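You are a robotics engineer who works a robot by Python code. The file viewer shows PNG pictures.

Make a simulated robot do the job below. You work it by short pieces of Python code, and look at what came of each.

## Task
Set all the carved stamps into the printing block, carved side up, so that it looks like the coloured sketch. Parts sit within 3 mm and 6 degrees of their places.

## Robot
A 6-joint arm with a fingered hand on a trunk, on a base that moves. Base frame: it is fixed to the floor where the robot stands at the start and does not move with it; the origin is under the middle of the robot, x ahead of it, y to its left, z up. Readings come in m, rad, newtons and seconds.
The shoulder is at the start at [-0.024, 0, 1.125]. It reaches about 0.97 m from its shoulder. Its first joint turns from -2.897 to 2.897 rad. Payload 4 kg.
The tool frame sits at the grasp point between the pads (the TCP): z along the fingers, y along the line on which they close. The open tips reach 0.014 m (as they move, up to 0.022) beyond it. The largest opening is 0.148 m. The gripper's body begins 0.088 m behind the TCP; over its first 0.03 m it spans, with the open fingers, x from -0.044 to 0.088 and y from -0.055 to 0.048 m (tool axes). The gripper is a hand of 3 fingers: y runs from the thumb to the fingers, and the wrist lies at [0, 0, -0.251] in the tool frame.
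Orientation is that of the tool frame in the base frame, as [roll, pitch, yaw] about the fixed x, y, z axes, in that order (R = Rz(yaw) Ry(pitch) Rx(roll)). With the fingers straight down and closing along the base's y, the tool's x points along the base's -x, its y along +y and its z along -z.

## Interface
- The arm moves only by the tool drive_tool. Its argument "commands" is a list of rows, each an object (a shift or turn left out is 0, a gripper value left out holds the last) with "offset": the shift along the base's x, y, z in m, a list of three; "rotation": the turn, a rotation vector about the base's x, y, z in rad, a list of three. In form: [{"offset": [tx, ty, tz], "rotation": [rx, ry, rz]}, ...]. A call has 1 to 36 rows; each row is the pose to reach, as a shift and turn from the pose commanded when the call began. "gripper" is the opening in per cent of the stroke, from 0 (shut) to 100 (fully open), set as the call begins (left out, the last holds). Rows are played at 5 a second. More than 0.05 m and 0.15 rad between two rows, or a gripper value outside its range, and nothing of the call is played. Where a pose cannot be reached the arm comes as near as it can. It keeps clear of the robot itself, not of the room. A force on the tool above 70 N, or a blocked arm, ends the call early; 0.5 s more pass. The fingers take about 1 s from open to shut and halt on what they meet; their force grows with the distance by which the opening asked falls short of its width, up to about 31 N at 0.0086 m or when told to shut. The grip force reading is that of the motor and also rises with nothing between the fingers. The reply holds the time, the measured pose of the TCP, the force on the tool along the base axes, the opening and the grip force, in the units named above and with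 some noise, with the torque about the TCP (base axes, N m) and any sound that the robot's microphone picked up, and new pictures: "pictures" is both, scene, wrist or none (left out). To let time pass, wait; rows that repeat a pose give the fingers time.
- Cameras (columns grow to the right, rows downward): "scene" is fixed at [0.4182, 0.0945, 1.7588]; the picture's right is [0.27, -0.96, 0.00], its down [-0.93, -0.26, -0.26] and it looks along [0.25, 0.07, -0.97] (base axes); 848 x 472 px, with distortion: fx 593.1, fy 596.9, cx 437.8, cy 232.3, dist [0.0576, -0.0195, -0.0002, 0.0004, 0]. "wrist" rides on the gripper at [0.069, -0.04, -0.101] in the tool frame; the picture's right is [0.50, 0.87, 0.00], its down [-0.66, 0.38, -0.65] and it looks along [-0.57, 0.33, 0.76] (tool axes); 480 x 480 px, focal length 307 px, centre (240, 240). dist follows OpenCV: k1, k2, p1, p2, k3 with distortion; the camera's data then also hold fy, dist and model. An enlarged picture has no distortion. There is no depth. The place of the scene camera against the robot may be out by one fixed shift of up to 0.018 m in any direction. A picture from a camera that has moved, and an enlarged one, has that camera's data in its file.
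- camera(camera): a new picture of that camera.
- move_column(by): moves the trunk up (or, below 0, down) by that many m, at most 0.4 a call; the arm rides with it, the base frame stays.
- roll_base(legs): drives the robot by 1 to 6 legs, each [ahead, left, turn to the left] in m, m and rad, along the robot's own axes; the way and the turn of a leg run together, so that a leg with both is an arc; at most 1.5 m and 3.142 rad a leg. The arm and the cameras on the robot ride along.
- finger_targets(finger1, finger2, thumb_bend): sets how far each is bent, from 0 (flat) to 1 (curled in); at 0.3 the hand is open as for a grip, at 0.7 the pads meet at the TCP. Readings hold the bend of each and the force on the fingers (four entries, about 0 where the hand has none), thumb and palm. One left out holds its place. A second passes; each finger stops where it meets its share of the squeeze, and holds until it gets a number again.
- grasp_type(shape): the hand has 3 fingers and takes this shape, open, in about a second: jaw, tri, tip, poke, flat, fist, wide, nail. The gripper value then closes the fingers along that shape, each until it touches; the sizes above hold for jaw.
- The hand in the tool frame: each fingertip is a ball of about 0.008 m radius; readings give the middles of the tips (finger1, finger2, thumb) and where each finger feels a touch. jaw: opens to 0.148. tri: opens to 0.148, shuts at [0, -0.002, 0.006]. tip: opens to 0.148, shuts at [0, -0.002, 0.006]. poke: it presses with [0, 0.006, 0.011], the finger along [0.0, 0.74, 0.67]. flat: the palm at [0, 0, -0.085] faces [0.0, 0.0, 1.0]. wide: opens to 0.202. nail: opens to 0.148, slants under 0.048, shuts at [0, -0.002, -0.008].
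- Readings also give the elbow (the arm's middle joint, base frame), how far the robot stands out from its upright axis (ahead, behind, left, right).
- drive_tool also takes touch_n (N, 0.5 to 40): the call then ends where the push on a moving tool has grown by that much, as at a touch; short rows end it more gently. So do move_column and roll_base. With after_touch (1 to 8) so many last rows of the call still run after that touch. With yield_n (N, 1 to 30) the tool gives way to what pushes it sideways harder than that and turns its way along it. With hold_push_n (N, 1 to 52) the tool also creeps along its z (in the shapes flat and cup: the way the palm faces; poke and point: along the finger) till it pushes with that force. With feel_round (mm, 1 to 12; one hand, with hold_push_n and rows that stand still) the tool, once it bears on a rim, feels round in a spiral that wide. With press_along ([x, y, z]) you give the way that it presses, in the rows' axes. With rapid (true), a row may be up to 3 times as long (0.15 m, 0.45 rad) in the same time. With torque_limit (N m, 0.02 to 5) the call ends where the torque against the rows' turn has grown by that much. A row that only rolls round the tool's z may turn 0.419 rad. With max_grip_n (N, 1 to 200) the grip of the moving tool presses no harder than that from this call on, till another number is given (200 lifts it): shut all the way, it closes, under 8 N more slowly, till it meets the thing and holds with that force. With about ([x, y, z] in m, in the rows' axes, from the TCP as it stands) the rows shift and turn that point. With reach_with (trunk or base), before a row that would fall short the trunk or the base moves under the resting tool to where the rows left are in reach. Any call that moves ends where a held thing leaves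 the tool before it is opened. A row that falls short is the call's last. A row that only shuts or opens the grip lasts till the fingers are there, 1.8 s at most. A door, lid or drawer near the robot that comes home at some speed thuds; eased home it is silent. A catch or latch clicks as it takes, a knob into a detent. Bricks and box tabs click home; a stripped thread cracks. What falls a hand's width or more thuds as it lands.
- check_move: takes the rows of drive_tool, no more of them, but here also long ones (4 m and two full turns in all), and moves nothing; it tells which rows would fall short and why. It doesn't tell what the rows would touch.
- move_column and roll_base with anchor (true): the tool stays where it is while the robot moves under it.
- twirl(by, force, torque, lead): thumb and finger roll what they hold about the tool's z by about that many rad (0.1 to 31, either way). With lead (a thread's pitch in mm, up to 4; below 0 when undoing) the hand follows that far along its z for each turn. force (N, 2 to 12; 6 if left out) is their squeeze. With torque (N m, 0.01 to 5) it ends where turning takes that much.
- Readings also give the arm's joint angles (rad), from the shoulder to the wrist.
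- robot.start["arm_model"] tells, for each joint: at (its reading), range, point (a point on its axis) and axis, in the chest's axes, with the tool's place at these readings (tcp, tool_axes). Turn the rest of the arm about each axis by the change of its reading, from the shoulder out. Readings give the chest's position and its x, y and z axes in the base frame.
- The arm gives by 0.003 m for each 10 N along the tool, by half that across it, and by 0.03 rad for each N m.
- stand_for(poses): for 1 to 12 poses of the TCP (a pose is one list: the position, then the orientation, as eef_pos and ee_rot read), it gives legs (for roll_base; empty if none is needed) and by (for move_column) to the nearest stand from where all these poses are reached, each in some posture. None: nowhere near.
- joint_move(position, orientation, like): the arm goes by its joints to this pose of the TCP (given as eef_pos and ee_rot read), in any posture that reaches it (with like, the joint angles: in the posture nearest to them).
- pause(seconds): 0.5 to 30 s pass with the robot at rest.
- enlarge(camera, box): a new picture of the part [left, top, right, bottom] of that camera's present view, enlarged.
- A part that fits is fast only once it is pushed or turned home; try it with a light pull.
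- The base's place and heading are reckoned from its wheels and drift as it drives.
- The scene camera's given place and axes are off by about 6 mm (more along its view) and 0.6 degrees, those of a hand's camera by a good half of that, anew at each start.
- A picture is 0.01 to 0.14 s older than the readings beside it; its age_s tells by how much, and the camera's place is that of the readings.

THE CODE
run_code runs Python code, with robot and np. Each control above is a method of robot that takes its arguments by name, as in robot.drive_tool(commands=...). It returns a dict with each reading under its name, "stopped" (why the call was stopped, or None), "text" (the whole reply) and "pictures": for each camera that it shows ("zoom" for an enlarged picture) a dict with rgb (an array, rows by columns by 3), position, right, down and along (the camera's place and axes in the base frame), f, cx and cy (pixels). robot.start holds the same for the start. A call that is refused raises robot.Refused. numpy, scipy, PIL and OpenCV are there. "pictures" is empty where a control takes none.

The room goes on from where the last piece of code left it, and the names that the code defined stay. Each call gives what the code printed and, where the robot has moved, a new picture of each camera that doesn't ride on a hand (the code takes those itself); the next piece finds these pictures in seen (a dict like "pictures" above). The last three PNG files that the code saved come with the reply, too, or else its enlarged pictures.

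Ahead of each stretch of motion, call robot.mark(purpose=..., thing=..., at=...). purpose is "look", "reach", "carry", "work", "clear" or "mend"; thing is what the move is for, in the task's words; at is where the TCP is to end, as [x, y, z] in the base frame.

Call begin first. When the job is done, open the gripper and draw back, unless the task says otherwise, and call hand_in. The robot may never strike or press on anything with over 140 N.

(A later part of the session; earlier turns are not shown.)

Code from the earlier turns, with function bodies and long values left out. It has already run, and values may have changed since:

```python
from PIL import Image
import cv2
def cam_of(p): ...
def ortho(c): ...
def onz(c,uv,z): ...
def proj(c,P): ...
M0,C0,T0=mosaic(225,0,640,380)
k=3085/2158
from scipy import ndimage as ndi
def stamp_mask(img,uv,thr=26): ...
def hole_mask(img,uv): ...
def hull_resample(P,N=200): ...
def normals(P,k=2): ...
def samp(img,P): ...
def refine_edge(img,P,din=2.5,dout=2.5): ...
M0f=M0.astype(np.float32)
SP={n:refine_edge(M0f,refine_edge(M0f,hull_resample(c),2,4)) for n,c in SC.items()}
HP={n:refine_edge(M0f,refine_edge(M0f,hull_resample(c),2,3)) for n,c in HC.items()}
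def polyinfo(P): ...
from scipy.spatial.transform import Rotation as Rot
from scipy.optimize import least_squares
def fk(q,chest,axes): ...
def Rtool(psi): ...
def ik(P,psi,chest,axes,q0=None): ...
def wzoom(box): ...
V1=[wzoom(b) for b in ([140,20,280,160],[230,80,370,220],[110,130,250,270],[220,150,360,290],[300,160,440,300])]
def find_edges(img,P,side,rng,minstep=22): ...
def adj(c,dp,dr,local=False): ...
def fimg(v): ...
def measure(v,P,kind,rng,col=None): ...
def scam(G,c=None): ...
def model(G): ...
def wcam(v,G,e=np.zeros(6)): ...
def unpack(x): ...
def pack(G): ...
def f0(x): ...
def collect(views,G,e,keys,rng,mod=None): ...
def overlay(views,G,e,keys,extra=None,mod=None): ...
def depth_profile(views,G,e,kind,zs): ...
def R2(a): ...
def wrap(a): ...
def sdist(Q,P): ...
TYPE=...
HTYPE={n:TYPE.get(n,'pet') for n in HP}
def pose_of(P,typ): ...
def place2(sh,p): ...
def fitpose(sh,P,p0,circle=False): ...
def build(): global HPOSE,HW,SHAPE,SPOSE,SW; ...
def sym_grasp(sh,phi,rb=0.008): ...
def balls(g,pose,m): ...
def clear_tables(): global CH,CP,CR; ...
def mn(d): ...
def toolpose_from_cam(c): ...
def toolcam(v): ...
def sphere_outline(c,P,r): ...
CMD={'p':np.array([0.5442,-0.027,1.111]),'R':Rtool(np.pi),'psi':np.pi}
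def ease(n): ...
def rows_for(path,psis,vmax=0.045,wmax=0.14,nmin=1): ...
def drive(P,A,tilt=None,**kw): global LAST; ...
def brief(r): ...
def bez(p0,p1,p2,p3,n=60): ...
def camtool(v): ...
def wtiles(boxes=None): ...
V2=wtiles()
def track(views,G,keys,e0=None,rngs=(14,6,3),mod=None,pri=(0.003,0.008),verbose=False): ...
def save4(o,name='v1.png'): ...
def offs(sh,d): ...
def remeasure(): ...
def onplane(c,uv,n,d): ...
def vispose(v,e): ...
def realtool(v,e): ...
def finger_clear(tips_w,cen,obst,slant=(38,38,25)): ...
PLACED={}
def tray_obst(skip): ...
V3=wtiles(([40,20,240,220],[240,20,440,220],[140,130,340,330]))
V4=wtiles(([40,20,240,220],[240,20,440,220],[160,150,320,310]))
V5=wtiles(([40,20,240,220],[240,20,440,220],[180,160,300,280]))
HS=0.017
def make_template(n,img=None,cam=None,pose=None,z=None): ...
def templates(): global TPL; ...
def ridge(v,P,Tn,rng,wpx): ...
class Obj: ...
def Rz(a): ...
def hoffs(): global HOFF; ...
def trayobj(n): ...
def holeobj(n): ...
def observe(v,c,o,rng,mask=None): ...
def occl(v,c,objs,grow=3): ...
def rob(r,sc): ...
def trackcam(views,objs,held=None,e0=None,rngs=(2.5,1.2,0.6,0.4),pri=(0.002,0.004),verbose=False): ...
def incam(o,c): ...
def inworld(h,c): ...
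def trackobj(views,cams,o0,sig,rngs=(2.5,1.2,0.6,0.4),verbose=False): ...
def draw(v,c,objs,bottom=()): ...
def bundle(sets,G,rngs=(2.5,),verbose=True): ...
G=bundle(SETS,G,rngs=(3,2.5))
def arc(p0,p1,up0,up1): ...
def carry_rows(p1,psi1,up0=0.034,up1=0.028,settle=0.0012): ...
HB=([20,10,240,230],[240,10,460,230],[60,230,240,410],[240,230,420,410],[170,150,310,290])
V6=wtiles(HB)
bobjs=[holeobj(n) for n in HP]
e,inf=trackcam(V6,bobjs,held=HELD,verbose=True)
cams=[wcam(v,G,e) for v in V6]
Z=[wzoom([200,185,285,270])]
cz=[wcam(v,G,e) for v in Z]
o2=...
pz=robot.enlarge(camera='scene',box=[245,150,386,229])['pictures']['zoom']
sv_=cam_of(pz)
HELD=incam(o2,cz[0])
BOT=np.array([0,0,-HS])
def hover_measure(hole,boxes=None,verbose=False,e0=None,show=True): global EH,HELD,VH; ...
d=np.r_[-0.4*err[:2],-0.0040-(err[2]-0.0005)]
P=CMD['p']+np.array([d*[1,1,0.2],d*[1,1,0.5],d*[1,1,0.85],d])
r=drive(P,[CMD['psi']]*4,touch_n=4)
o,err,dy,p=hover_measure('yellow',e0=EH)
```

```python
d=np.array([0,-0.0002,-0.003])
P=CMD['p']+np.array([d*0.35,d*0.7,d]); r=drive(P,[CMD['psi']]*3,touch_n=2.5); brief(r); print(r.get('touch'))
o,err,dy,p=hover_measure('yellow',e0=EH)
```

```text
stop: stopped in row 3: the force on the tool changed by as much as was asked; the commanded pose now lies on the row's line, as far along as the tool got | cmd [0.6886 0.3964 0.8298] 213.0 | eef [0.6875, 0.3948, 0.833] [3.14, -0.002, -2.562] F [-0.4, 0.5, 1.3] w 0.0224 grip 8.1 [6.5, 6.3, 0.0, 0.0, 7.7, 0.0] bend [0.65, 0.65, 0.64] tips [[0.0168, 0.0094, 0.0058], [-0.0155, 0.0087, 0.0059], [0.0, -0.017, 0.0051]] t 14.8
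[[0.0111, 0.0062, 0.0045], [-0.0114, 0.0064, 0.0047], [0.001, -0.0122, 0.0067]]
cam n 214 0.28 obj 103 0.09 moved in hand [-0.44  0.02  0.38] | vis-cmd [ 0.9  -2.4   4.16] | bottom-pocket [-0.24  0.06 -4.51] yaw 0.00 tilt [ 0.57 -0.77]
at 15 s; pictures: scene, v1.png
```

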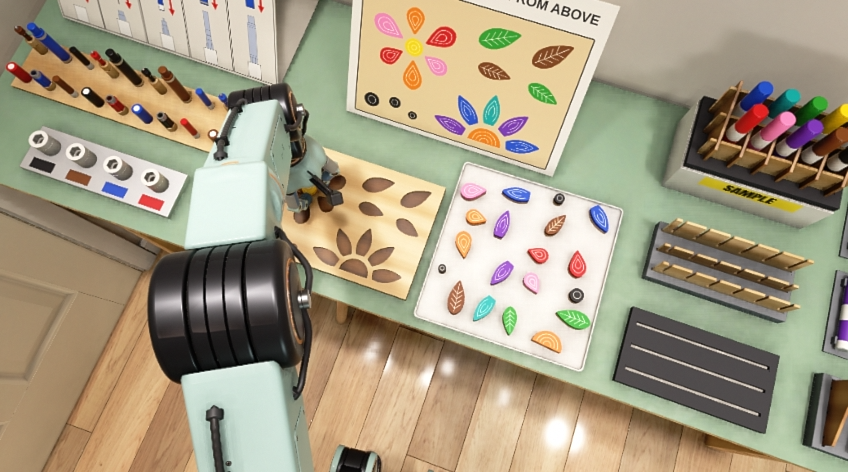

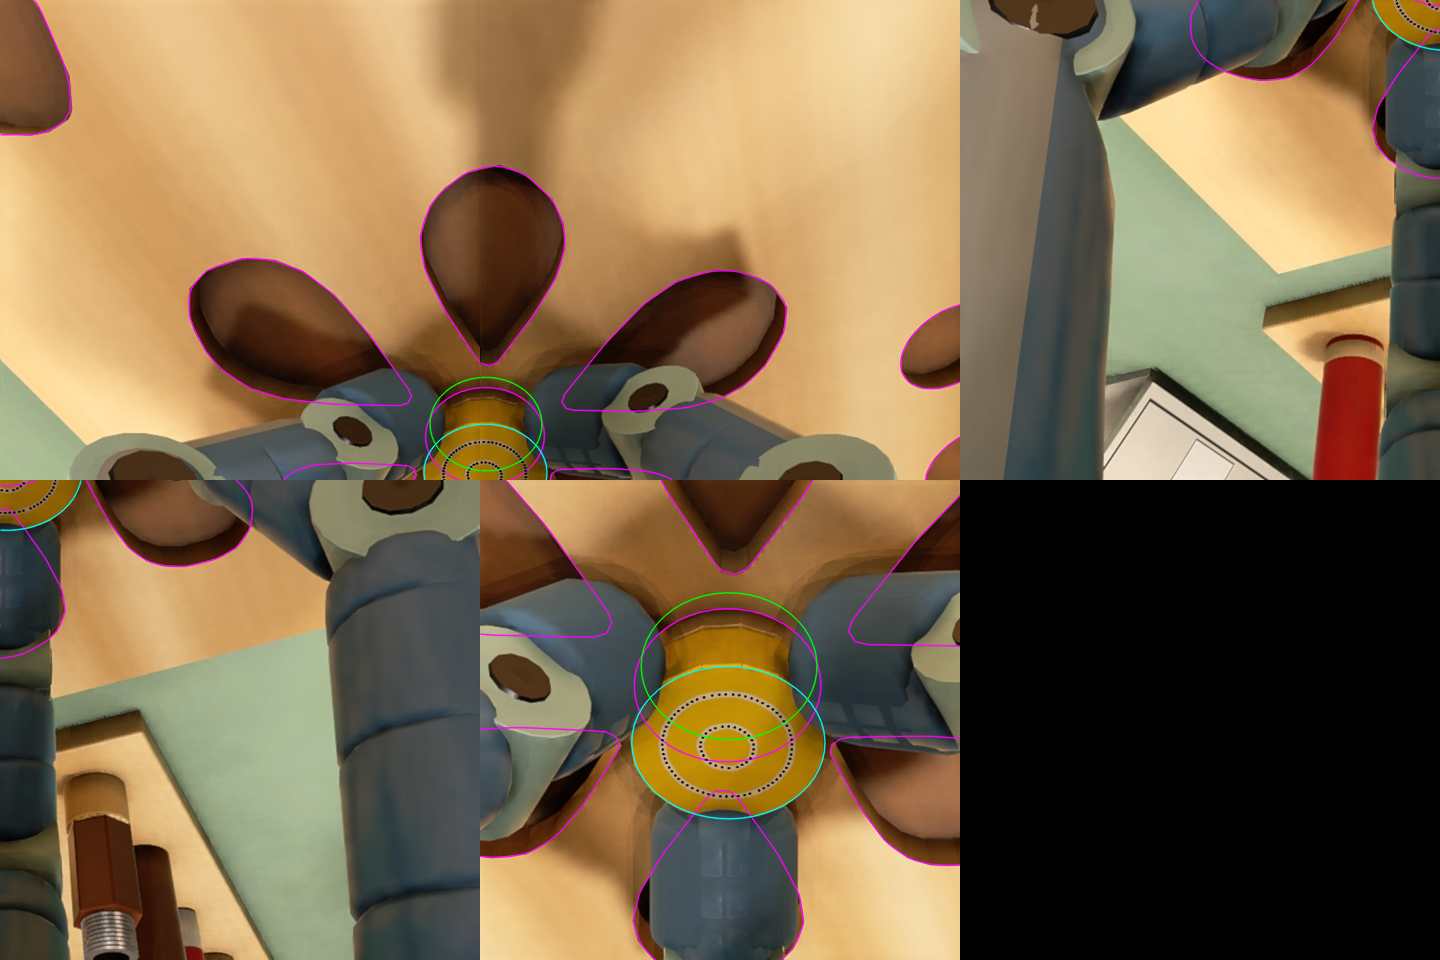

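```python
CMD['p']=p-np.array([0.0007,-0.0023,0.0020])
robot.mark(purpose='clear',thing='yellow disc stamp',at=[float(x) for x in CMD['p']+[0,0,0.03]])
r=drive([CMD['p']],[CMD['psi']],gripper=19); brief(r)
o,err,dy,p=hover_measure('yellow',e0=EH)
# rim height: cross-sections of the far rim as seen by both cameras
c_s=scam(G); trayC=onz(c_s,np.array([(1010,672),(1673,872),(1497,1550),(791,1318)])*k,G['zs']-0.012)[:,:2]
a,b=trayC[0],trayC[1]; u=(b-a)/np.linalg.norm(b-a); nrm=np.array([-u[1],u[0]]); nrm*=np.sign(nrm[0])
e2,_=trackcam(V2,[trayobj(n) for n in SP]); cw_=wcam(V2[0],G,e2)
e1,_=trackcam(V1,[trayobj(n) for n in SP]); 
rows=[]
for z in (-0.017,-0.014,-0.011,-0.008):
    s_=np.arange(0.195,0.225,0.0002); t_=np.arange(-0.015,0.012,0.0001); Sg,Tg=np.meshgrid(s_,t_)
    W=np.c_[a+Sg.ravel()[:,None]*u+Tg.ravel()[:,None]*nrm,np.full(Sg.size,G['zs']+z)]
    rows.append(np.hstack([samp(im,proj(c,W).reshape(Sg.shape+(2,))) for im,c in ((M0f,c_s),(fimg(V2[0]),cw_),(fimg(V1[2]),wcam(V1[2],G,e1)))]))
Image.fromarray(np.vstack([np.hstack(rows[:2]),np.hstack(rows[2:])]).astype(np.uint8)).resize((1800,1080)).save('v2.png')
```

```text
stop: None | cmd [0.6888 0.3963 0.8319] 213.0 | eef [0.6881, 0.3956, 0.8324] [3.14, -0.002, -2.562] F [0.5, -0.9, 0.1] w 0.0265 grip 0.1 [0.0, 0.0, 0.1, 0.0, 0.5, 0.0] bend [0.64, 0.63, 0.63] tips [[0.0175, 0.0099, 0.0044], [-0.0178, 0.0094, 0.0054], [-0.0004, -0.0203, 0.0064]] t 15.7
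cam n 218 0.25 obj 113 0.13 moved in hand [ 0.37  0.31 -0.36] | vis-cmd [-0.29 -2.57  2.16] | bottom-pocket [-0.64 -0.19 -4.72] yaw 0.00 tilt [-0.17  0.19]
at 16 s; pictures: scene, v1.png, v2.png
```

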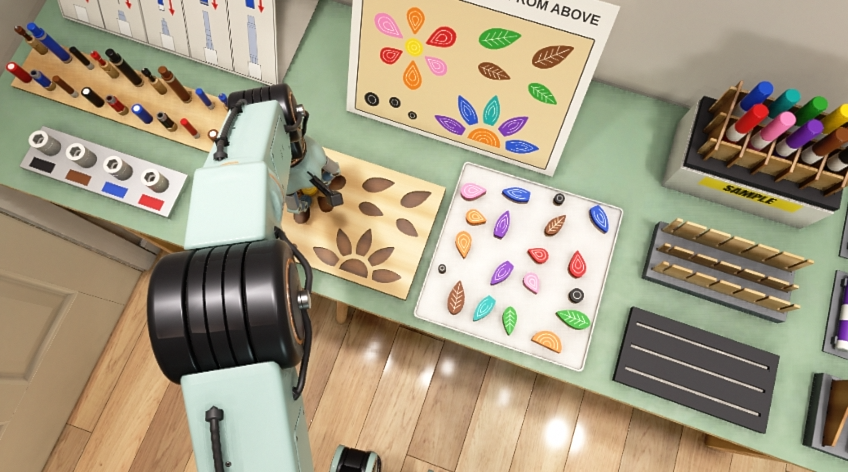

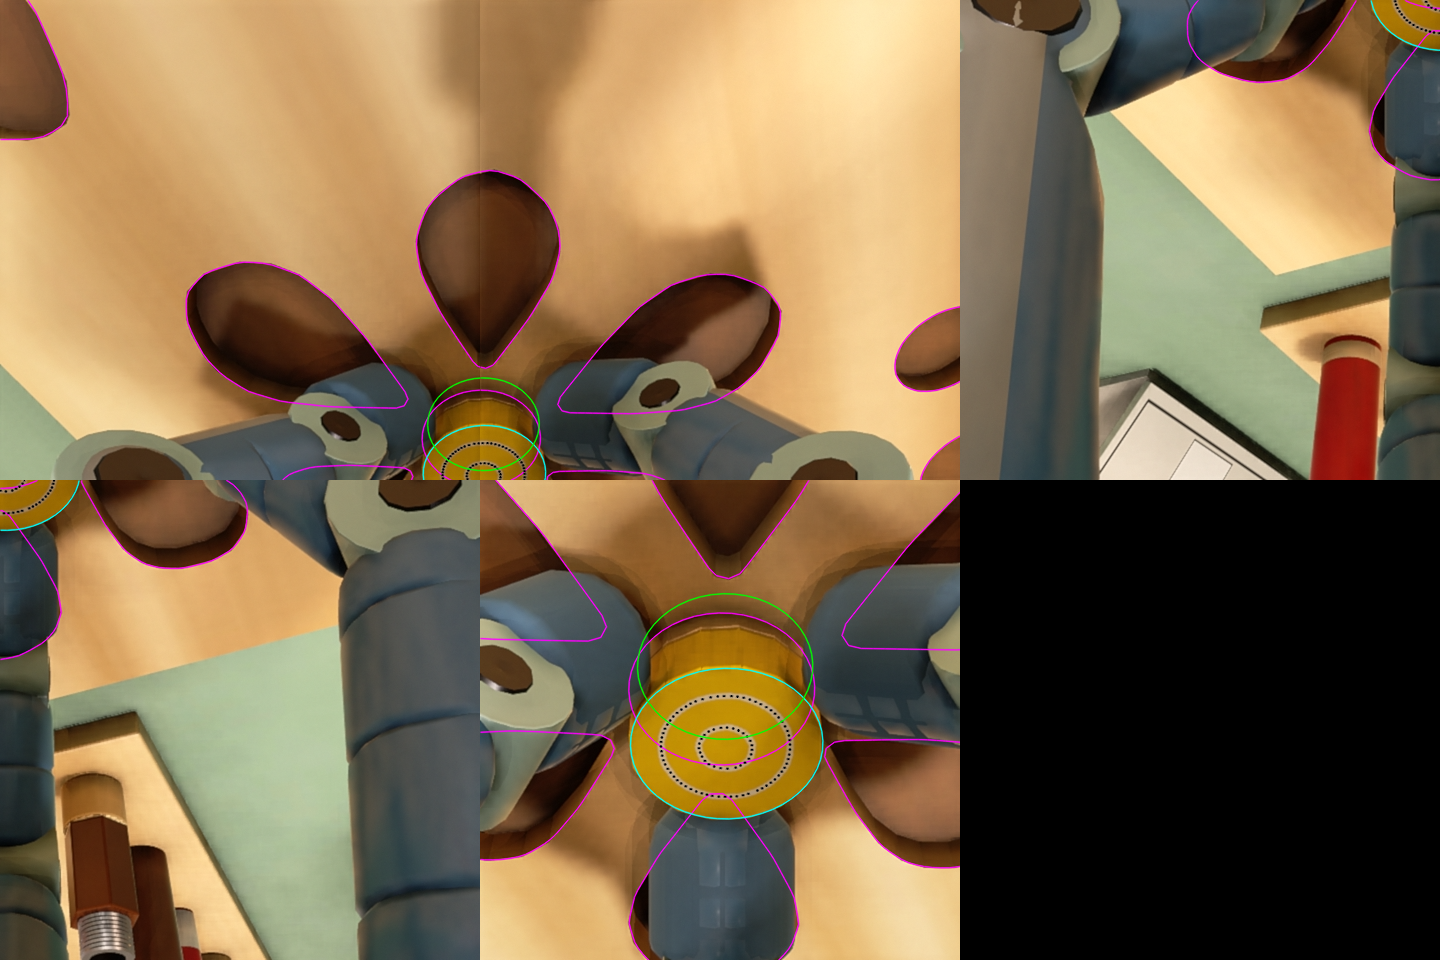

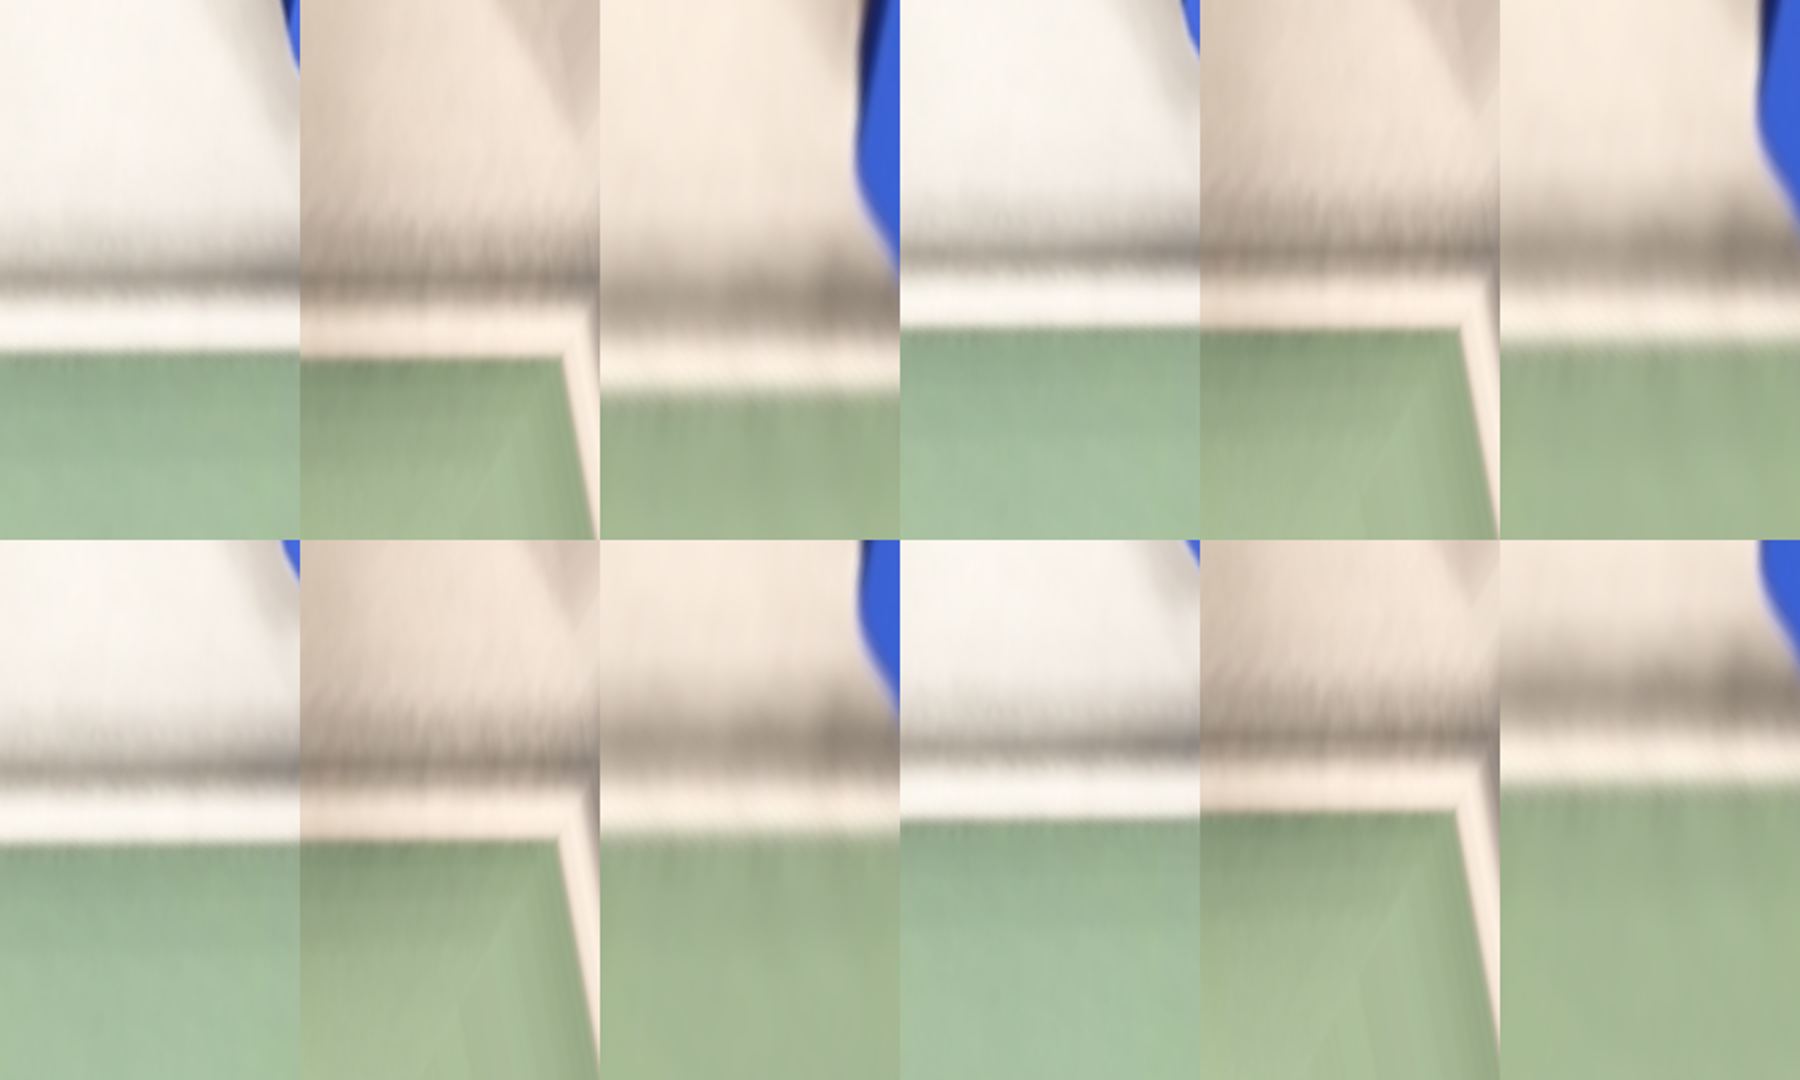

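```python
FV=[wzoom(b) for b in ([140,150,240,250],[245,150,345,250],[190,215,290,315])]
def realcam_tool(v): return adj(toolcam(v),G['mt'][:3],G['mt'][3:],local=True)
segs=[];SIL=[]
for v in FV:
    im=fimg(v); m=(im[...,2]>im[...,0]*0.98).astype(np.uint8); m=ndi.binary_opening(m,iterations=2)
    cs,_=cv2.findContours(m.astype(np.uint8),cv2.RETR_EXTERNAL,cv2.CHAIN_APPROX_NONE); c=max(cs,key=len)[:,0,:]; SIL.append(c)
    o_=v['img'].copy(); o_[c[:,1],c[:,0]]=(255,255,0); segs.append(o_)
Image.fromarray(np.hstack(segs)).save('v1.png')
```

```text
at 16 s; pictures: v1.png
```

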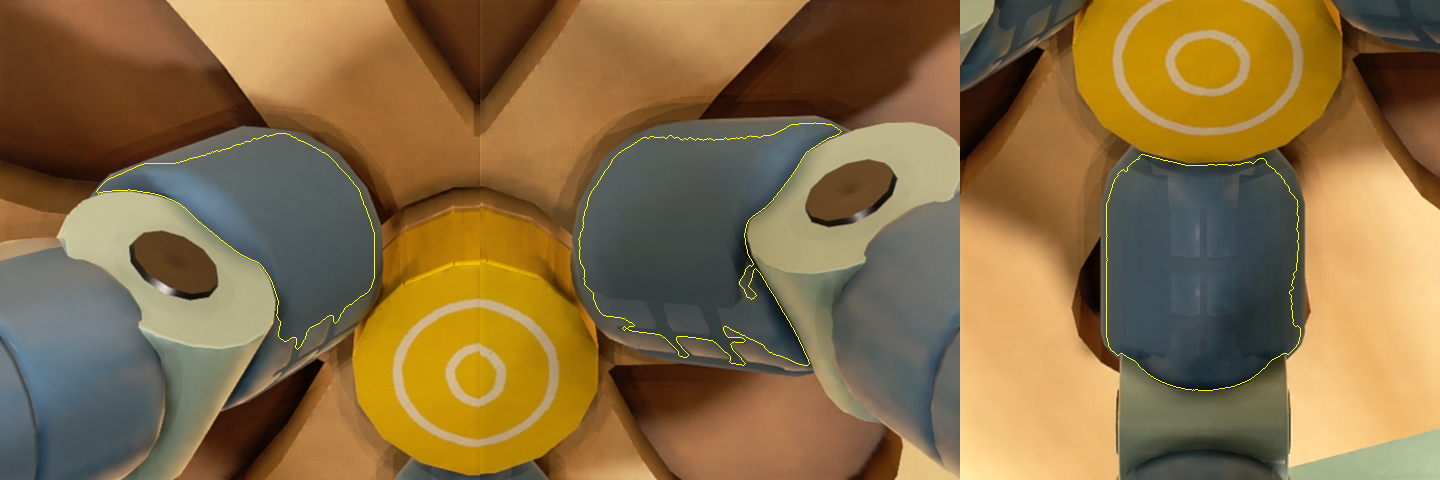

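```python
sp=[np.array([(150,160),(200,141),(245,126),(285,129),(320,143),(352,172),(375,208),(383,250),(379,285),(360,320),(330,348),(280,378),(235,403)],float),
np.array([(780,116),(720,118),(660,121),(625,137),(597,168),(578,210),(572,250),(578,295),(597,328),(630,346),(700,362),(770,374)],float)-[480,0],
np.array([(1101,220),(1101,330),(1305,220),(1305,330),(1110,175),(1292,178),(1135,148),(1272,150)],float)-[960,0]]
th_,ph_=np.meshgrid(np.linspace(0,np.pi/2,14),np.linspace(0,2*np.pi,48,endpoint=False))
def fshape(az,Rc,zc,sl,a,b,c,L=0.03):
    u=np.array([np.cos(az),np.sin(az),0]); l=np.array([-u[1],u[0],0]); ax=-u*np.sin(sl)+np.array([0,0,np.cos(sl)]); t=np.cross(l,ax)
    C=u*Rc+[0,0,zc]
    cap=C+np.outer((np.sin(th_)*np.cos(ph_)).ravel()*a,l)+np.outer((np.sin(th_)*np.sin(ph_)).ravel()*b,t)+np.outer(np.cos(th_).ravel()*c,ax)
    q=ph_[:,0]; return np.vstack([cap,C-ax*L+np.outer(np.cos(q)*a,l)+np.outer(np.sin(q)*b,t)])
azs=np.radians([-90,30,150])
def ff(x):
    r=[]
    for i in range(3):
        uv=proj(realcam_tool(FV[i]),fshape(azs[i],x[i]*1e-3,x[3]*1e-3,np.radians(x[4]),*(x[5:8]*1e-3))+np.r_[x[8:10],0]*1e-3)
        h=cv2.convexHull(uv.astype(np.float32),returnPoints=False)[:,0]; r.append(sdist(sp[i],uv[h])[0])
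    return np.r_[np.concatenate(r),(x[:3]-x[:3].mean())*2,x[8:10]*1.0]
s=least_squares(ff,[22,22,22,4,42,10,9,9,0,0],diff_step=None); print(s.x.round(2),s.fun.round(1))
X=fshape(0,s.x[:3].mean()*1e-3,s.x[3]*1e-3,np.radians(s.x[4]),*(s.x[5:8]*1e-3))*1e3
print('front R',X[:,0].min(),'at z',X[X[:,0].argmin(),2],'lowest z',X[:,2].max(),'at R',X[X[:,2].argmax(),0])
```

```text
[19.63 22.18 21.82  4.16 39.6   9.92 10.08  7.12  0.13 -0.15] [-13.5  -2.3   5.8   1.3  -0.4  -2.3  -1.1  -2.5  -3.3  -6.8  -6.    4.4  13.   10.   -0.   -1.2   1.1   0.6   0.8   2.4   6.4   8.4   3.5  -4.5 -15.2  -2.4  -3.5   6.1
   4.7  -3.1  -0.7  -1.    2.7  -3.2   1.9   1.2   0.1  -0.2]
front R 12.22492895311746 at z 1.0180810500368793 lowest z 12.605807038763272 at R 24.013306240143496
at 16 s; pictures: none, as the robot has not moved
```

```python
# finger as points relative to the ball centre: x outward, y sideways, z up (m)
X=fshape(0,0.001,-0.0008,np.radians(40),0.010,0.010,0.0072,L=0.0)
ring=X[-48:]; axu=np.array([np.sin(np.radians(40)),0,-np.cos(np.radians(40))])
X=np.vstack([X[::3]]+[ring[::2]+axu*s_ for s_ in np.arange(0,0.0161,0.002)])*[1,1,-1]
sph=Rot.random(250,random_state=1).apply([0.008,0,0]); FPTS=np.vstack([X,sph]); FPTS=FPTS[FPTS[:,2]<0.005]
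def fclear(ball,u,h,Pg):
    """least horizontal gap (mm) between the finger and a prism whose top is h below the ball centre"""
    F=FPTS[FPTS[:,2]<-h]
    if len(F)<3: return 30.
    Q=F[:,:2][cv2.convexHull((F[:,:2]*1e3).astype(np.float32),returnPoints=False)[:,0]]
    Q=hull_resample(Q*1e3,40)/1e3
    return float(sdist(ball+Q@np.array([u,[-u[1],u[0]]]),Pg[::2])[0].min()*1e3)
def gclear(g,pose,dR,h,Pg):
    Rm=R2(pose[2]); c=pose[:2]+Rm@g['c']; return min(fclear(c+(g['R']+dR)*(Rm@u),Rm@u,h,Pg) for u in g['U'])
for t in SHAPE: SHAPE[t]=hull_resample(SHAPE[t]*1e3,len(SHAPE[t]))/1e3
GR={t:[sym_grasp(SHAPE[t],np.radians(a)) for a in range(0,120,5)] for t in SHAPE}
GD=0.0025
CP={};CH={}
for n in SP:
    for i,g in enumerate(GR[TYPE[n]]):
        CP[n,i]={o:gclear(g,SPOSE[n],0.0025,-GD,place2(SHAPE[TYPE[o]],SPOSE[o])) for o in SP if o!=n and o!='yellow' and np.linalg.norm(SPOSE[o][:2]-SPOSE[n][:2])<0.08}
for n in HP:
    for i,g in enumerate(GR[HTYPE[n]]):
        CH[n,i]={o:gclear(g,HPOSE[n],0.0005,0.005-0.002-GD,place2(SHAPE[HTYPE[o]],HPOSE[o])) for o in HP if o!=n and np.linalg.norm(HPOSE[o][:2]-HPOSE[n][:2])<0.08}
print(' '*12,' '.join('%3d'%a for a in range(0,120,5)))
for n in SP: print('pick %-8s'%n,' '.join('%3.0f'%mn(CP[n,i]) for i in range(24)))
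for n in HP: print('put  %-8s'%n,' '.join('%3.0f'%mn(CH[n,i]) for i in range(24)))
for n,o in [('half',['P1','P3','P5']),('half',['P3']),('P2',['P1','P3']),('P2',['P3']),('pinkL',['yellow','redS'])]:
    print('put %-6s   '%n,' '.join('%3.0f'%min(CH[n,i].get(x,30) for x in o) for i in range(24)),o)
```

```text
0   5  10  15  20  25  30  35  40  45  50  55  60  65  70  75  80  85  90  95 100 105 110 115
pick pinkL     -2  -4  -4  -5  -5  -6  -6  -6  -5  -4  -3  -2  -0   2   4   7   9  12  15  13  10   6   2  -0
pick blue1      2   2   3   7  12  13   9   5   3   1  -1  -1  -1  -1  -0   1   3   3   4   3   3   2   2   3
pick blackM     6   8   9  11  13  11  10   8   6   4   2   1  -1  -2  -3  -4  -4  -4  -3  -2  -1   0   2   4
pick blue2     23  24  24  24  23  23  22  22  23  24  26  28  30  29  26  24  22  20  20  20  19  19  20  21
pick orangeS   -9  -8  -8  -8  -8  -7  -7  -6  -4  -3  -1   0   2   5   7   6   4   3   1   0  -2  -5  -7  -9
pick purple1   -5  -4  -4  -1   3   8  13  11   8   6   3   2  -0  -2  -3  -4  -5  -5  -6  -5  -5  -5  -4  -4
pick yellow    -3  -5  -6  -8  -9  -9  -8  -7  -6  -4  -3  -0   2   4   2   0  -1  -3  -4  -4  -5  -5  -5  -4
pick brownS     9   6   2  -0  -2  -2  -1   0   3   6   8   8   5   3   2   1   1   3   6   9  13  18  16  12
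pick orangeL   13  12   8   4   0  -3  -5  -7  -8  -7  -5  -3  -1   2   5   8  10   9   9   9  10  11  13  13
pick redS      -2  -1   2   2   2   1   1   1   2   3   4   5   4   2   0  -1  -2  -4  -4  -5  -5  -5  -4  -3
pick redL      17  19  19  16  12   8   5   2  -1  -4  -6  -7  -7  -5  -3  -1   2   5   9  12  13  14  14  15
pick blackS     2   2   2   3   4   5   6   8  10  12  12  11  10   8   8   7   7   7   7   5   4   3   3   2
pick purple2    1  -3  -4  -4  -2  -0   2   5   9   9   9  10  11  11   9   7   6   5   4   5   6   7   7   4
pick pinkS      2   0  -2  -4  -5  -4  -2  -1   1   4   6   8   7   4   2  -0  -2  -3  -3  -3  -3  -1   1   3
pick blackL    -5  -7  -7  -6  -5  -4  -4  -6  -7  -9 -10 -11 -12 -12 -12 -11 -10  -9  -8  -6  -4  -2  -2  -4
pick brownL    -2  -2  -2  -3  -3  -3  -3  -3  -2  -1  -0   1   2   4   6   9  11   8   4   1  -2  -3  -3  -3
pick teal      -1  -3  -4  -5  -5  -3  -0   3   3   1   0  -1  -2  -3  -3  -4  -4  -3  -2  -1  -1  -0   0  -0
pick greenS    -2  -0  -0   0  -0  -0   0   1   2   3   4   6   7   9   8   5   2  -1  -3  -5  -6  -6  -5  -3
pick greenL    -6  -8  -8  -8  -7  -7  -8  -8  -9 -10 -11 -10 -10 -10  -8  -6  -3  -0   3   7   9   4  -1  -4
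pick half       2   1   2   3   4   6   7  10  12  15  12   9   7   5   3   2   1   1   1   1   2   3   4   5
put  pinkL     -9 -11 -10  -6  -4  -4  -5  -5  -5  -4  -4  -3  -3  -3  -4  -4  -5  -5  -4  -4  -4  -6 -10 -11
put  orangeS   -9 -10 -11  -8  -5  -4  -4  -5  -5  -5  -5  -5  -4  -5  -5  -5  -5  -5  -4  -4  -5  -9 -12 -10
put  redL      -9 -11 -10  -6  -4  -4  -5  -5  -5  -4  -4  -3  -3  -3  -4  -4  -5  -5  -4  -4  -4  -6 -10 -11
put  pinkS     -9 -10 -11  -8  -5  -4  -4  -5  -5  -5  -5  -5  -4  -5  -5  -5  -5  -5  -4  -4  -5  -9 -12 -10
put  orangeL   -9 -11 -10  -6  -4  -4  -4  -5  -5  -4  -4  -3  -2  -3  -4  -4  -5  -5  -4  -4  -3  -6 -10 -11
put  redS      -9 -10 -11  -8  -5  -4  -4  -5  -5  -5  -5  -5  -4  -5  -5  -5  -5  -5  -4  -3  -5  -9 -11 -10
put  yellow    -8  -8  -8  -7  -6  -4  -3  -3  -5  -6  -7  -8  -8  -8  -7  -7  -5  -4  -2  -3  -5  -6  -7  -8
put  greenL     3   4   4   3   2   2   2   2   3   4   5   6   7   9  11  11   8   5   2  -1  -2  -2  -1   1
put  brownL    15  14  11   7   7   7   9  11  13  15  16  15  14  11   8   6   3   1   0  -1   1   4   8  12
put  brownS    -1  -2  -3  -2  -2   0   3   6   7   7   6   4   3   2   2   1   0   0  -0  -1  -1   0   0  -0
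put  greenS     7   5   3   1  -0   0   1   3   5   8   8   7   6   4   4   5   7   8   8   7   8   8   8   8
put  blackL     4   2   1  -1  -3  -4  -5  -6  -6  -5  -4  -3  -2   0   2   4   5   7   9  11  12  10   8   6
put  blackM    -6  -5  -5  -4  -3  -2  -0   1   3   4   6   4   2   1  -1  -2  -3  -4  -5  -6  -6  -6  -5  -5
put  blackS     7   8   6   5   3   2   1  -1  -2  -3  -4  -5  -6  -6  -5  -4  -3  -3  -1   0   1   3   4   6
put  P1        -5  -4  -4  -4  -5  -6  -7  -7  -6  -5  -7  -8  -9  -9  -9 -10  -8  -6  -9 -10 -10 -11  -9  -7
put  P2        -5  -7  -9 -11 -10 -10  -9  -7  -8  -9 -10 -11 -11 -11 -11 -10  -8  -7  -9 -10 -10 -11  -9  -7
put  P3        -5  -7  -9 -11 -10 -10  -9  -7  -8 -10 -11 -12 -11 -12 -12 -10  -8  -7  -9 -10 -11 -10  -9  -7
put  P4        -5  -7  -9 -11 -10 -10  -9  -7  -8 -10 -11 -11 -11 -11 -10  -9  -8  -7  -9 -10 -10 -11  -9  -7
put  P5        -5  -7  -9 -11 -10 -10  -9  -6  -8 -10  -9  -9  -8  -8  -7  -5  -6  -7  -7  -6  -5  -4  -4  -4
put  half     -10 -10 -10 -10 -10 -10 -10  -9  -7  -8  -9 -10 -10 -10 -10  -8  -7  -9 -10 -10 -10 -10 -10 -10
put half      -10 -10 -10 -10 -10 -10 -10  -9  -7  -4  -1   2   5   2  -1  -4  -7  -9 -10 -10 -10 -10 -10 -10 ['P1', 'P3', 'P5']
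put half      -10 -10 -10 -10 -10 -10  -9  -8  -6  -3   0   3   6   4   1  -2  -5  -7  -9 -10 -10 -10 -10 -10 ['P3']
put P2         -5  -7  -9 -11 -10 -10  -9  -7  -6  -5  -4  -2  -1  -2  -4  -5  -6  -7  -9 -10 -10 -11  -9  -7 ['P1', 'P3']
put P2         -5  -4  -4  -4  -5  -6  -7  -7  -6  -5  -4  -2  -1   1   2   1  -2  -5  -9 -10 -10 -11  -9  -7 ['P3']
put pinkL      -9 -11 -10  -6  -2   1   4   3   2   1   0  -1  -3  -3  -4  -4  -5  -5  -4  -4  -4  -6 -10 -11 ['yellow', 'redS']
at 16 s; pictures: none, as the robot has not moved
```

```python
import random
QG={t:np.array([0.12*max(0,g['fr']-6)+0.10*max(0,abs(g['dev']).max()-24)+(0 if t[0]=='c' or 5<=i<=19 else 1.0) for i,g in enumerate(GR[t])]) for t in GR}
names=[n for n in SP if n!='yellow']; holes=list(HP)
CPm={n:np.array([[CP[n,i].get(o,30) for o in names] for i in range(24)]) for n in names}
CHm={h:np.array([[CH[h,i].get(o,30) for o in holes] for i in range(24)]) for h in holes}
def evalorder(order,dest,detail=False,done=('yellow',)):
    tray=np.array([n in order for n in names]); blk=np.array([h in done for h in holes]); tot=0; out=[]
    for n in order:
        h=dest[n]; tray[names.index(n)]=False
        cp=np.where(tray,CPm[n],30).min(1); ch=np.where(blk,CHm[h],30).min(1)
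        c=0.5*np.maximum(0,3-cp)**1.5+0.4*np.maximum(0,2-ch)**1.5+QG[TYPE[n]]
        if h in('P2','P4'): c[1:]=99; 
        i=int(c.argmin()); tot+=c[i]; blk[holes.index(h)]=True; out.append((n,h,i*5,round(cp[i],1),round(ch[i],1),round(GR[TYPE[n]][i]['fr']),round(c[i],2)))
    pos={dest[n]:j for j,n in enumerate(order)}
    tot+=0.05*sum(19-pos[h] for h in('P2','P4') if h in pos)
    return out if detail else tot
best=(1e9,)
for pa in (('P1','P4'),('P4','P1')):
  for ba in (('P2','P5'),('P5','P2')):
    dest={n:n for n in names}; dest.update(purple1=pa[0],purple2=pa[1],blue1=ba[0],blue2=ba[1],teal='P3')
    random.seed(1); cur=names[:]; cc=evalorder(cur,dest); bb=(cc,cur[:])
    for it in range(14000):
        Tm=3*(1-it/14000)**3+0.005; nw=cur[:]; x=nw.pop(random.randrange(19)); nw.insert(random.randrange(19),x); c=evalorder(nw,dest)
        if c<cc or random.random()<np.exp((cc-c)/Tm): cur,cc=nw,c
        if cc<bb[0]: bb=(cc,cur[:])
    print(pa,ba,round(bb[0],2))
    if bb[0]<best[0]: best=(bb[0],bb[1],dest)
ORDER,DST=best[1],best[2]
for x in evalorder(ORDER,DST,True): print(*x)
```

```text
('P1', 'P4') ('P2', 'P5') 31.04
('P1', 'P4') ('P5', 'P2') 31.04
('P4', 'P1') ('P2', 'P5') 31.04
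('P4', 'P1') ('P5', 'P2') 33.03
brownS brownS 50 8.1 30.0 2 0.0
greenS greenS 50 4.2 9.7 2 0.0
blackM blackM 0 17.4 30.0 1 0.0
pinkS pinkS 55 8.4 11.4 4 0.0
brownL brownL 75 8.9 5.7 5 0.19
redL redL 85 5.3 3.7 9 0.52
blue2 P5 60 30.0 30.0 1 0.0
blackL blackL 0 4.3 4.1 1 0.0
orangeS orangeS 85 2.7 -1.0 12 2.85
pinkL pinkL 75 26.5 1.4 7 0.31
teal P3 60 3.6 21.1 1 0.0
redS redS 85 20.5 -0.9 12 2.73
purple1 P1 60 23.3 21.0 1 0.0
blackS blackS 0 13.7 7.1 1 0.0
half half 60 7.0 5.0 2 0.0
orangeL orangeL 60 30.0 -2.5 2 3.81
greenL greenL 60 30.0 7.1 2 0.0
purple2 P4 0 30.0 -5.0 12 10.24
blue1 P2 0 30.0 -5.0 12 10.24
at 16 s; pictures: none, as the robot has not moved
```

```python
# block outline as an extra feature
_measure0=measure
def measure(v,P,kind,rng,col=None):
    if kind!='B': return _measure0(v,P,kind,rng,col)
    global normals
    n0=normals; normals=lambda P_,k=2: -n0(P_,k)
    try: return _measure0(v,P,'H',rng)
    finally: normals=n0
def block_outline():
    c=scam(G); Cn=onz(c,np.array([(259,563),(926,781),(757,1251),(59,1008)])*k,G['zb'])[:,:2]; v={'img':M0,'fi':cv2.GaussianBlur(M0f,(0,0),0.6)}
    t=np.linspace(0.03,0.97,60)[:,None]; P=np.vstack([Cn[i]+(Cn[(i+1)%4]-Cn[i])*t for i in range(4)])
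    E,N,ok,_=measure(v,proj(c,np.c_[P,np.full(len(P),G['zb'])]),'B',5); W=onz(c,E,G['zb'])[:,:2]; out=[]
    for i in range(4):
        Q=W[60*i:60*i+60][ok[60*i:60*i+60]]; vx,vy,x0,y0=cv2.fitLine((Q*1e3).astype(np.float32),cv2.DIST_HUBER,0.1,0.001,0.001).ravel(); u=np.array([vx,vy],float); p0=np.array([x0,y0],float)/1e3
        print('edge',i,len(Q),np.degrees(np.arctan2(vy,vx)).round(2),(np.std((Q-p0)@[-u[1],u[0]])*1e3).round(2))
        a,b=[p0+u*((Cn[j%4]-p0)@u) for j in (i,i+1)]; out.append(a+(b-a)*np.linspace(0.01,0.99,90)[:,None])
    return np.c_[np.vstack(out),np.full(360,G['zb'])]
BLK=block_outline()
def observe_block(v,c,rng,mask):
    dep=(BLK-c['position'])@c['along']; sel=dep>0.05; H,W=v['img'].shape[:2]
    img=fimg(v); P=proj(c,BLK); out=[]
    inside=sel&(P[:,0]>12)&(P[:,0]<W-12)&(P[:,1]>12)&(P[:,1]<H-12)
    if inside.sum()<4: return out
    cen=BLK.mean(0); Nw=normals(BLK[:,:2],1); idx=np.where(inside)[0]
    T=proj(c,BLK[idx]+np.c_[-Nw[idx,1],Nw[idx,0],0*idx]*1e-3)-P[idx]; N=np.c_[T[:,1],-T[:,0]]; N/=np.linalg.norm(N,axis=1)[:,None]
    N*=np.sign(np.sum(N*(proj(c,BLK[idx]+np.c_[Nw[idx],0*idx]*1e-3)-P[idx]),1))[:,None]
    global normals
    n0=normals; normals=lambda P_,k=2: -N
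    try: m=_measure0(v,P[idx],'H',max(2.5,rng*c['f']/np.median(dep[idx])*1e-3))
    finally: normals=n0
    if m is None: return out
    E,N,ok,b=m; ok=ok&(b[:,1]>b[:,2]+4)&(mask[np.clip(E[:,1].astype(int),0,H-1),np.clip(E[:,0].astype(int),0,W-1)]==0)
    return [(BLK[idx][ok],E[ok],N[ok])] if ok.sum()>3 else []
def trackcam(views,objs,held=None,e0=None,rngs=(3.5,2,1.0,0.6,0.4),pri=(0.004,0.003),verbose=False):
    e=np.zeros(6) if e0 is None else e0.copy()
    for rng in rngs:
        obs=[]
        for vi,v in enumerate(views):
            c=wcam(v,G,e); hm=[] if held is None else [inworld(held,c)]
            mH=occl(v,c,[o for o in objs if o.kind=='S']+hm); mS=occl(v,c,hm)
            for o in objs:
                for L,E,N,w_ in observe(v,c,o,rng,mH if o.kind=='H' else mS): obs.append((vi,o.W(L),E,N,w_,o))
            for Pw,E,N in observe_block(v,c,rng,mH): obs.append((vi,Pw,E,N,0.7,None))
        if not obs: return e,dict(n=0,med=9,cov=np.eye(6),obs=[])
        def raw(x):
            cs=[wcam(v,G,x) for v in views]
            return np.concatenate([np.sum((proj(cs[vi],Pw)-E)*N,1) for vi,Pw,E,N,w_,o in obs])
        wts=np.concatenate([np.full(len(o[1]),o[4]) for o in obs]); sc=max(0.5,rng*1.2)
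        s=least_squares(lambda x:np.r_[rob(raw(x),sc)*wts*(1 if rng<0.7 else 1+rng),x/np.r_[[pri[0]]*3,[pri[1]]*3]],e,x_scale=0.001,max_nfev=30); e=s.x; rr=raw(e)
        if verbose: print(' cam',rng,len(rr),np.median(abs(rr)).round(2),(e*1e3).round(2))
    return e,dict(n=len(rr),med=round(float(np.median(abs(rr))),2),cov=np.linalg.inv(s.jac.T@s.jac),obs=obs)
SAMP=[(np.array([0.7358,0.0298,0.8256]),np.radians(213),np.array([-0.65,0.92,0.56])*1e-3),(np.array([0.6899,0.3929,0.8438]),np.radians(213),np.array([0.65,-2.12,1.9])*1e-3)]
def feat(p,psi):
    x,y=(p[0]-0.66)/0.1,(p[1]-0.18)/0.2; c,s=np.cos(psi),np.sin(psi)
    return np.array([[1,x,y,0,0,0,0,0,0,c,s,0,0],[0,0,0,1,x,y,0,0,0,s,-c,0,0],[0,0,0,0,0,0,1,x,y,0,0,c,s]])
def delta(p,psi):
    A=np.vstack([feat(a,b) for a,b,_ in SAMP]); y=np.concatenate([d for _,_,d in SAMP])*1e3
    lam=0.4/np.array([3,.7,2,3,.7,2,3,.7,1.5,1.5,1.5,.4,.4]); w=np.linalg.solve(A.T@A+np.diag(lam**2),A.T@y)
    return feat(p,psi)@w/1e3
def egress(v):
    """start value for tracking: where the commanded pose says that the camera is"""
    p,Rt=camtool(v); d=CMD['p']+delta(CMD['p'],CMD['psi'])-p
    return np.r_[ortho(v)@d,0,0,0]
def blockobjs(): return [holeobj(n) for n in HP if n not in PLACED]+list(PLACED.values())
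def check_seat(name,hole,show=True):
    V=wtiles(([20,10,240,230],[240,10,460,230],[60,230,240,410],[240,230,420,410],[160,110,320,270]))
    o0=Obj('S',name,Rz(HPOSE[hole][2]),np.r_[HPOSE[hole][:2],G['zb']+PROT])
    ob=[o for o in blockobjs() if not(o.kind=='H' and o.name==hole)]
    e0=egress(V[0]); e,inf=trackcam(V,ob,held=incam(o0,wcam(V[0],G,e0)),e0=e0); cs=[wcam(v,G,e) for v in V]
    o,oi=trackobj(V[4:],cs[4:],o0,[.003,.003,.004,.06,.06,.1],rngs=(2,1.2,.6,.4,.3))
    print('seat',name,'cam',inf['n'],inf['med'],'obj',oi['n'],oi['med'],'xy',((o.t[:2]-HPOSE[hole][:2])*1e3).round(2),'top over block %.2f'%((o.t[2]-G['zb'])*1e3),'yaw %.2f'%np.degrees(oi['x'][5]),'tilt',np.degrees(o.R[:2,2]).round(2))
    p,Rt=realtool(V[0],e)
    if show: save4([draw(v,c,ob+[o]) for v,c in zip(V,cs)],'v2.png')
    return o,p
PROT=0.0118
P=CMD['p']+np.array([[0,0,0.004],[0,0,0.014],[0,0,0.022],[0,0,0.024]]); r=drive(P,[CMD['psi']]*4); brief(r)
o,p=check_seat('yellow','yellow'); print('vis-cmd',(p-CMD['p'])*1e3)
```

```text
Traceback (most recent call last):
  File "code36", line 28
SyntaxError: name 'normals' is used prior to global declaration
at 16 s; pictures: none, as the robot has not moved
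```

```python
def measure(v,P,kind,rng,col=None,N=None):
    img=fimg(v); H,W=img.shape[:2]
    if N is None: N=normals(P,1)*(-1 if kind=='H' else 1)
    ts=np.arange(-rng-4,rng+4.01,0.5)
    Q=P[:,None,:]+N[:,None,:]*ts[None,:,None]
    ok=(Q[...,0].min(1)>1)&(Q[...,0].max(1)<W-2)&(Q[...,1].min(1)>1)&(Q[...,1].max(1)<H-2)
    if ok.sum()<5: return None
    val=samp(img,Q)
    if kind=='S':
        if col is None:
            c=P.mean(0); I=np.vstack([c+(P[ok]-c)*f for f in (0.55,0.65,0.75,0.85)])
            I=I[(I[:,0]>0)&(I[:,0]<W-1)&(I[:,1]>0)&(I[:,1]<H-1)]
            if len(I)<8: return None
            col=np.median(samp(img,I),0)
        known=np.linalg.norm(val-col,axis=2)<(14 if col.max()<110 else 24)
    else:
        r_,g_,b_=val[...,0],val[...,1],val[...,2]
        gref=g_[:,:5].mean(1)[:,None]; rref=r_[:,:5].mean(1)[:,None]; bref=b_[:,:5].mean(1)[:,None]
        ok&=((rref>gref)&(gref>bref+15)&(gref>0.62*rref)&(rref>95))[:,0]
        known=(g_>0.82*gref)&(r_>0.85*rref)&(r_>g_)
    kf=known.astype(float); n=len(ts); best=np.zeros(len(P),int); sc=np.full(len(P),-9.)
    for j in range(6,n-7):
        s=kf[:,j-5:j+1].mean(1)-kf[:,j+1:min(n,j+15)].mean(1)-0.004*abs(ts[j])
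        u=s>sc; sc[u]=s[u]; best[u]=j
    ok&=sc>0.75
    ar=np.arange(len(P)); idx=np.clip(best[:,None]+np.arange(-3,7)[None,:],0,n-1); seg=val[ar[:,None],idx]
    a=seg[:,0]; b=seg[:,-1]; d=b-a; dn=(d*d).sum(1); ok&=dn>15**2
    f=np.clip(np.einsum('ntc,nc->nt',seg-a[:,None],d)/np.maximum(dn,1)[:,None],0,1)
    t=ts[best]-1.5+0.5*((1-f).sum(1)-0.5)
    return P+N*t[:,None],N,ok,b
def block_outline():
    c=scam(G); Cn=onz(c,np.array([(259,563),(926,781),(757,1251),(59,1008)])*k,G['zb'])[:,:2]; v={'img':M0,'fi':cv2.GaussianBlur(M0f,(0,0),0.6)}
    t=np.linspace(0.03,0.97,60)[:,None]; P=np.vstack([Cn[i]+(Cn[(i+1)%4]-Cn[i])*t for i in range(4)])
    uv=proj(c,np.c_[P,np.full(len(P),G['zb'])]); E,N,ok,_=measure(v,uv,'H',5,N=normals(uv,1)); W=onz(c,E,G['zb'])[:,:2]; out=[]
    for i in range(4):
        Q=W[60*i:60*i+60][ok[60*i:60*i+60]]; vx,vy,x0,y0=cv2.fitLine((Q*1e3).astype(np.float32),cv2.DIST_HUBER,0.1,0.001,0.001).ravel(); u=np.array([vx,vy],float); p0=np.array([x0,y0],float)/1e3
        print('edge',i,len(Q),np.degrees(np.arctan2(vy,vx)).round(2),(np.std((Q-p0)@[-u[1],u[0]])*1e3).round(2))
        a,b=[p0+u*((Cn[j%4]-p0)@u) for j in (i,i+1)]; out.append(a+(b-a)*np.linspace(0.01,0.99,90)[:,None])
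    return np.c_[np.vstack(out),np.full(360,G['zb'])]
BLK=block_outline()
def observe_block(v,c,rng,mask):
    dep=(BLK-c['position'])@c['along']; H,W=v['img'].shape[:2]; P=proj(c,BLK)
    idx=np.where((dep>0.05)&(P[:,0]>12)&(P[:,0]<W-12)&(P[:,1]>12)&(P[:,1]<H-12))[0]
    if len(idx)<5: return []
    Nw=normals(BLK[:,:2],1)
    T=proj(c,BLK[idx]+np.c_[-Nw[idx,1],Nw[idx,0],0*idx]*1e-3)-P[idx]; N=np.c_[T[:,1],-T[:,0]]; N/=np.linalg.norm(N,axis=1)[:,None]
    N*=np.sign(np.sum(N*(proj(c,BLK[idx]+np.c_[Nw[idx],0*idx]*1e-3)-P[idx]),1))[:,None]
    m=measure(v,P[idx],'H',max(2.5,rng*c['f']/np.median(dep[idx])*1e-3),N=N)
    if m is None: return []
    E,N,ok,b=m; ok=ok&(b[:,1]>b[:,2]+4)&(mask[np.clip(E[:,1].astype(int),0,H-1),np.clip(E[:,0].astype(int),0,W-1)]==0)
    return [(BLK[idx][ok],E[ok],N[ok])] if ok.sum()>3 else []
def trackcam(views,objs,held=None,e0=None,rngs=(3.5,2,1.0,0.6,0.4),pri=(0.004,0.003),verbose=False):
    e=np.zeros(6) if e0 is None else e0.copy()
    for rng in rngs:
        obs=[]
        for vi,v in enumerate(views):
            c=wcam(v,G,e); hm=[] if held is None else [inworld(held,c)]
            mH=occl(v,c,[o for o in objs if o.kind=='S']+hm); mS=occl(v,c,hm)
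            for o in objs:
                for L,E,N,w_ in observe(v,c,o,rng,mH if o.kind=='H' else mS): obs.append((vi,o.W(L),E,N,w_,o))
            for Pw,E,N in observe_block(v,c,rng,mH): obs.append((vi,Pw,E,N,0.7,None))
        if not obs: return e,dict(n=0,med=9,cov=np.eye(6),obs=[])
        def raw(x):
            cs=[wcam(v,G,x) for v in views]
            return np.concatenate([np.sum((proj(cs[vi],Pw)-E)*N,1) for vi,Pw,E,N,w_,o in obs])
        wts=np.concatenate([np.full(len(o[1]),o[4]) for o in obs]); sc=max(0.5,rng*1.2)
        s=least_squares(lambda x:np.r_[rob(raw(x),sc)*wts*(1 if rng<0.7 else 1+rng),x/np.r_[[pri[0]]*3,[pri[1]]*3]],e,x_scale=0.001,max_nfev=30); e=s.x; rr=raw(e)
        if verbose: print(' cam',rng,len(rr),np.median(abs(rr)).round(2),(e*1e3).round(2))
    return e,dict(n=len(rr),med=round(float(np.median(abs(rr))),2),cov=np.linalg.inv(s.jac.T@s.jac),obs=obs)
SAMP=[(np.array([0.7358,0.0298,0.8256]),np.radians(213),np.array([-0.65,0.92,0.56])*1e-3),(np.array([0.6899,0.3929,0.8438]),np.radians(213),np.array([0.65,-2.12,1.9])*1e-3)]
def feat(p,psi):
    x,y=(p[0]-0.66)/0.1,(p[1]-0.18)/0.2; c,s=np.cos(psi),np.sin(psi)
    return np.array([[1,x,y,0,0,0,0,0,0,c,s,0,0],[0,0,0,1,x,y,0,0,0,s,-c,0,0],[0,0,0,0,0,0,1,x,y,0,0,c,s]])
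def delta(p,psi):
    A=np.vstack([feat(a,b) for a,b,_ in SAMP]); y=np.concatenate([d for _,_,d in SAMP])*1e3
    lam=0.4/np.array([3,.7,2,3,.7,2,3,.7,1.5,1.5,1.5,.4,.4]); w=np.linalg.solve(A.T@A+np.diag(lam**2),A.T@y)
    return feat(p,psi)@w/1e3
def egress(v):
    p,Rt=camtool(v); d=CMD['p']+delta(CMD['p'],CMD['psi'])-p
    return np.r_[ortho(v)@d,0,0,0]
def blockobjs(): return [holeobj(n) for n in HP if n not in PLACED]+list(PLACED.values())
def check_seat(name,hole,show=True):
    V=wtiles(([20,10,240,230],[240,10,460,230],[60,230,240,410],[240,230,420,410],[160,110,320,270]))
    o0=Obj('S',name,Rz(HPOSE[hole][2]),np.r_[HPOSE[hole][:2],G['zb']+PROT])
    ob=[o for o in blockobjs() if not(o.kind=='H' and o.name==hole)]
    e0=egress(V[0]); e,inf=trackcam(V,ob,held=incam(o0,wcam(V[0],G,e0)),e0=e0); cs=[wcam(v,G,e) for v in V]
    o,oi=trackobj(V[4:],cs[4:],o0,[.003,.003,.004,.06,.06,.1],rngs=(2,1.2,.6,.4,.3))
    print('seat',name,'cam',inf['n'],inf['med'],'obj',oi['n'],oi['med'],'xy',((o.t[:2]-HPOSE[hole][:2])*1e3).round(2),'top over block %.2f'%((o.t[2]-G['zb'])*1e3),'yaw %.2f'%np.degrees(oi['x'][5]),'tilt',np.degrees(o.R[:2,2]).round(2))
    p,Rt=realtool(V[0],e)
    if show: save4([draw(v,c,ob+[o]) for v,c in zip(V,cs)],'v2.png')
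    return o,p
PROT=0.0118
o,err,dy,p=hover_measure('yellow',e0=EH,show=False)
P=CMD['p']+np.array([[0,0,0.004],[0,0,0.014],[0,0,0.022],[0,0,0.024]]); r=drive(P,[CMD['psi']]*4); brief(r)
o,p=check_seat('yellow','yellow'); print('vis-cmd',(p-CMD['p'])*1e3)
```

```text
edge 0 60 86.59 0.03
edge 1 60 -3.46 0.03
edge 2 60 86.56 0.02
edge 3 60 -3.5 0.02
cam n 481 0.25 obj 112 0.08 moved in hand [-0.02 -0.04  0.05] | vis-cmd [-0.26 -2.55  2.11] | bottom-pocket [-0.59 -0.26 -4.71] yaw 0.00 tilt [-0.31  0.35]
stop: None | cmd [0.6888 0.3963 0.8559] 213.0 | eef [0.6879, 0.396, 0.8566] [3.138, -0.002, -2.562] F [-0.6, 0.2, 0.1] w 0.029 grip 0.0 [0.0, 0.1, 0.0, 0.1, 0.0, 0.0] bend [0.63, 0.63, 0.62] tips [[0.019, 0.0111, 0.0061], [-0.0191, 0.011, 0.005], [0.0002, -0.0223, 0.0068]] t 16.9
seat yellow cam 643 0.25 obj 115 0.1 xy [-0.36 -0.38] top over block 12.02 yaw -0.00 tilt [-0.22 -0.01]
vis-cmd [ 0.23797521 -2.59273126  1.11803293]
at 17 s; pictures: scene, v2.png
```

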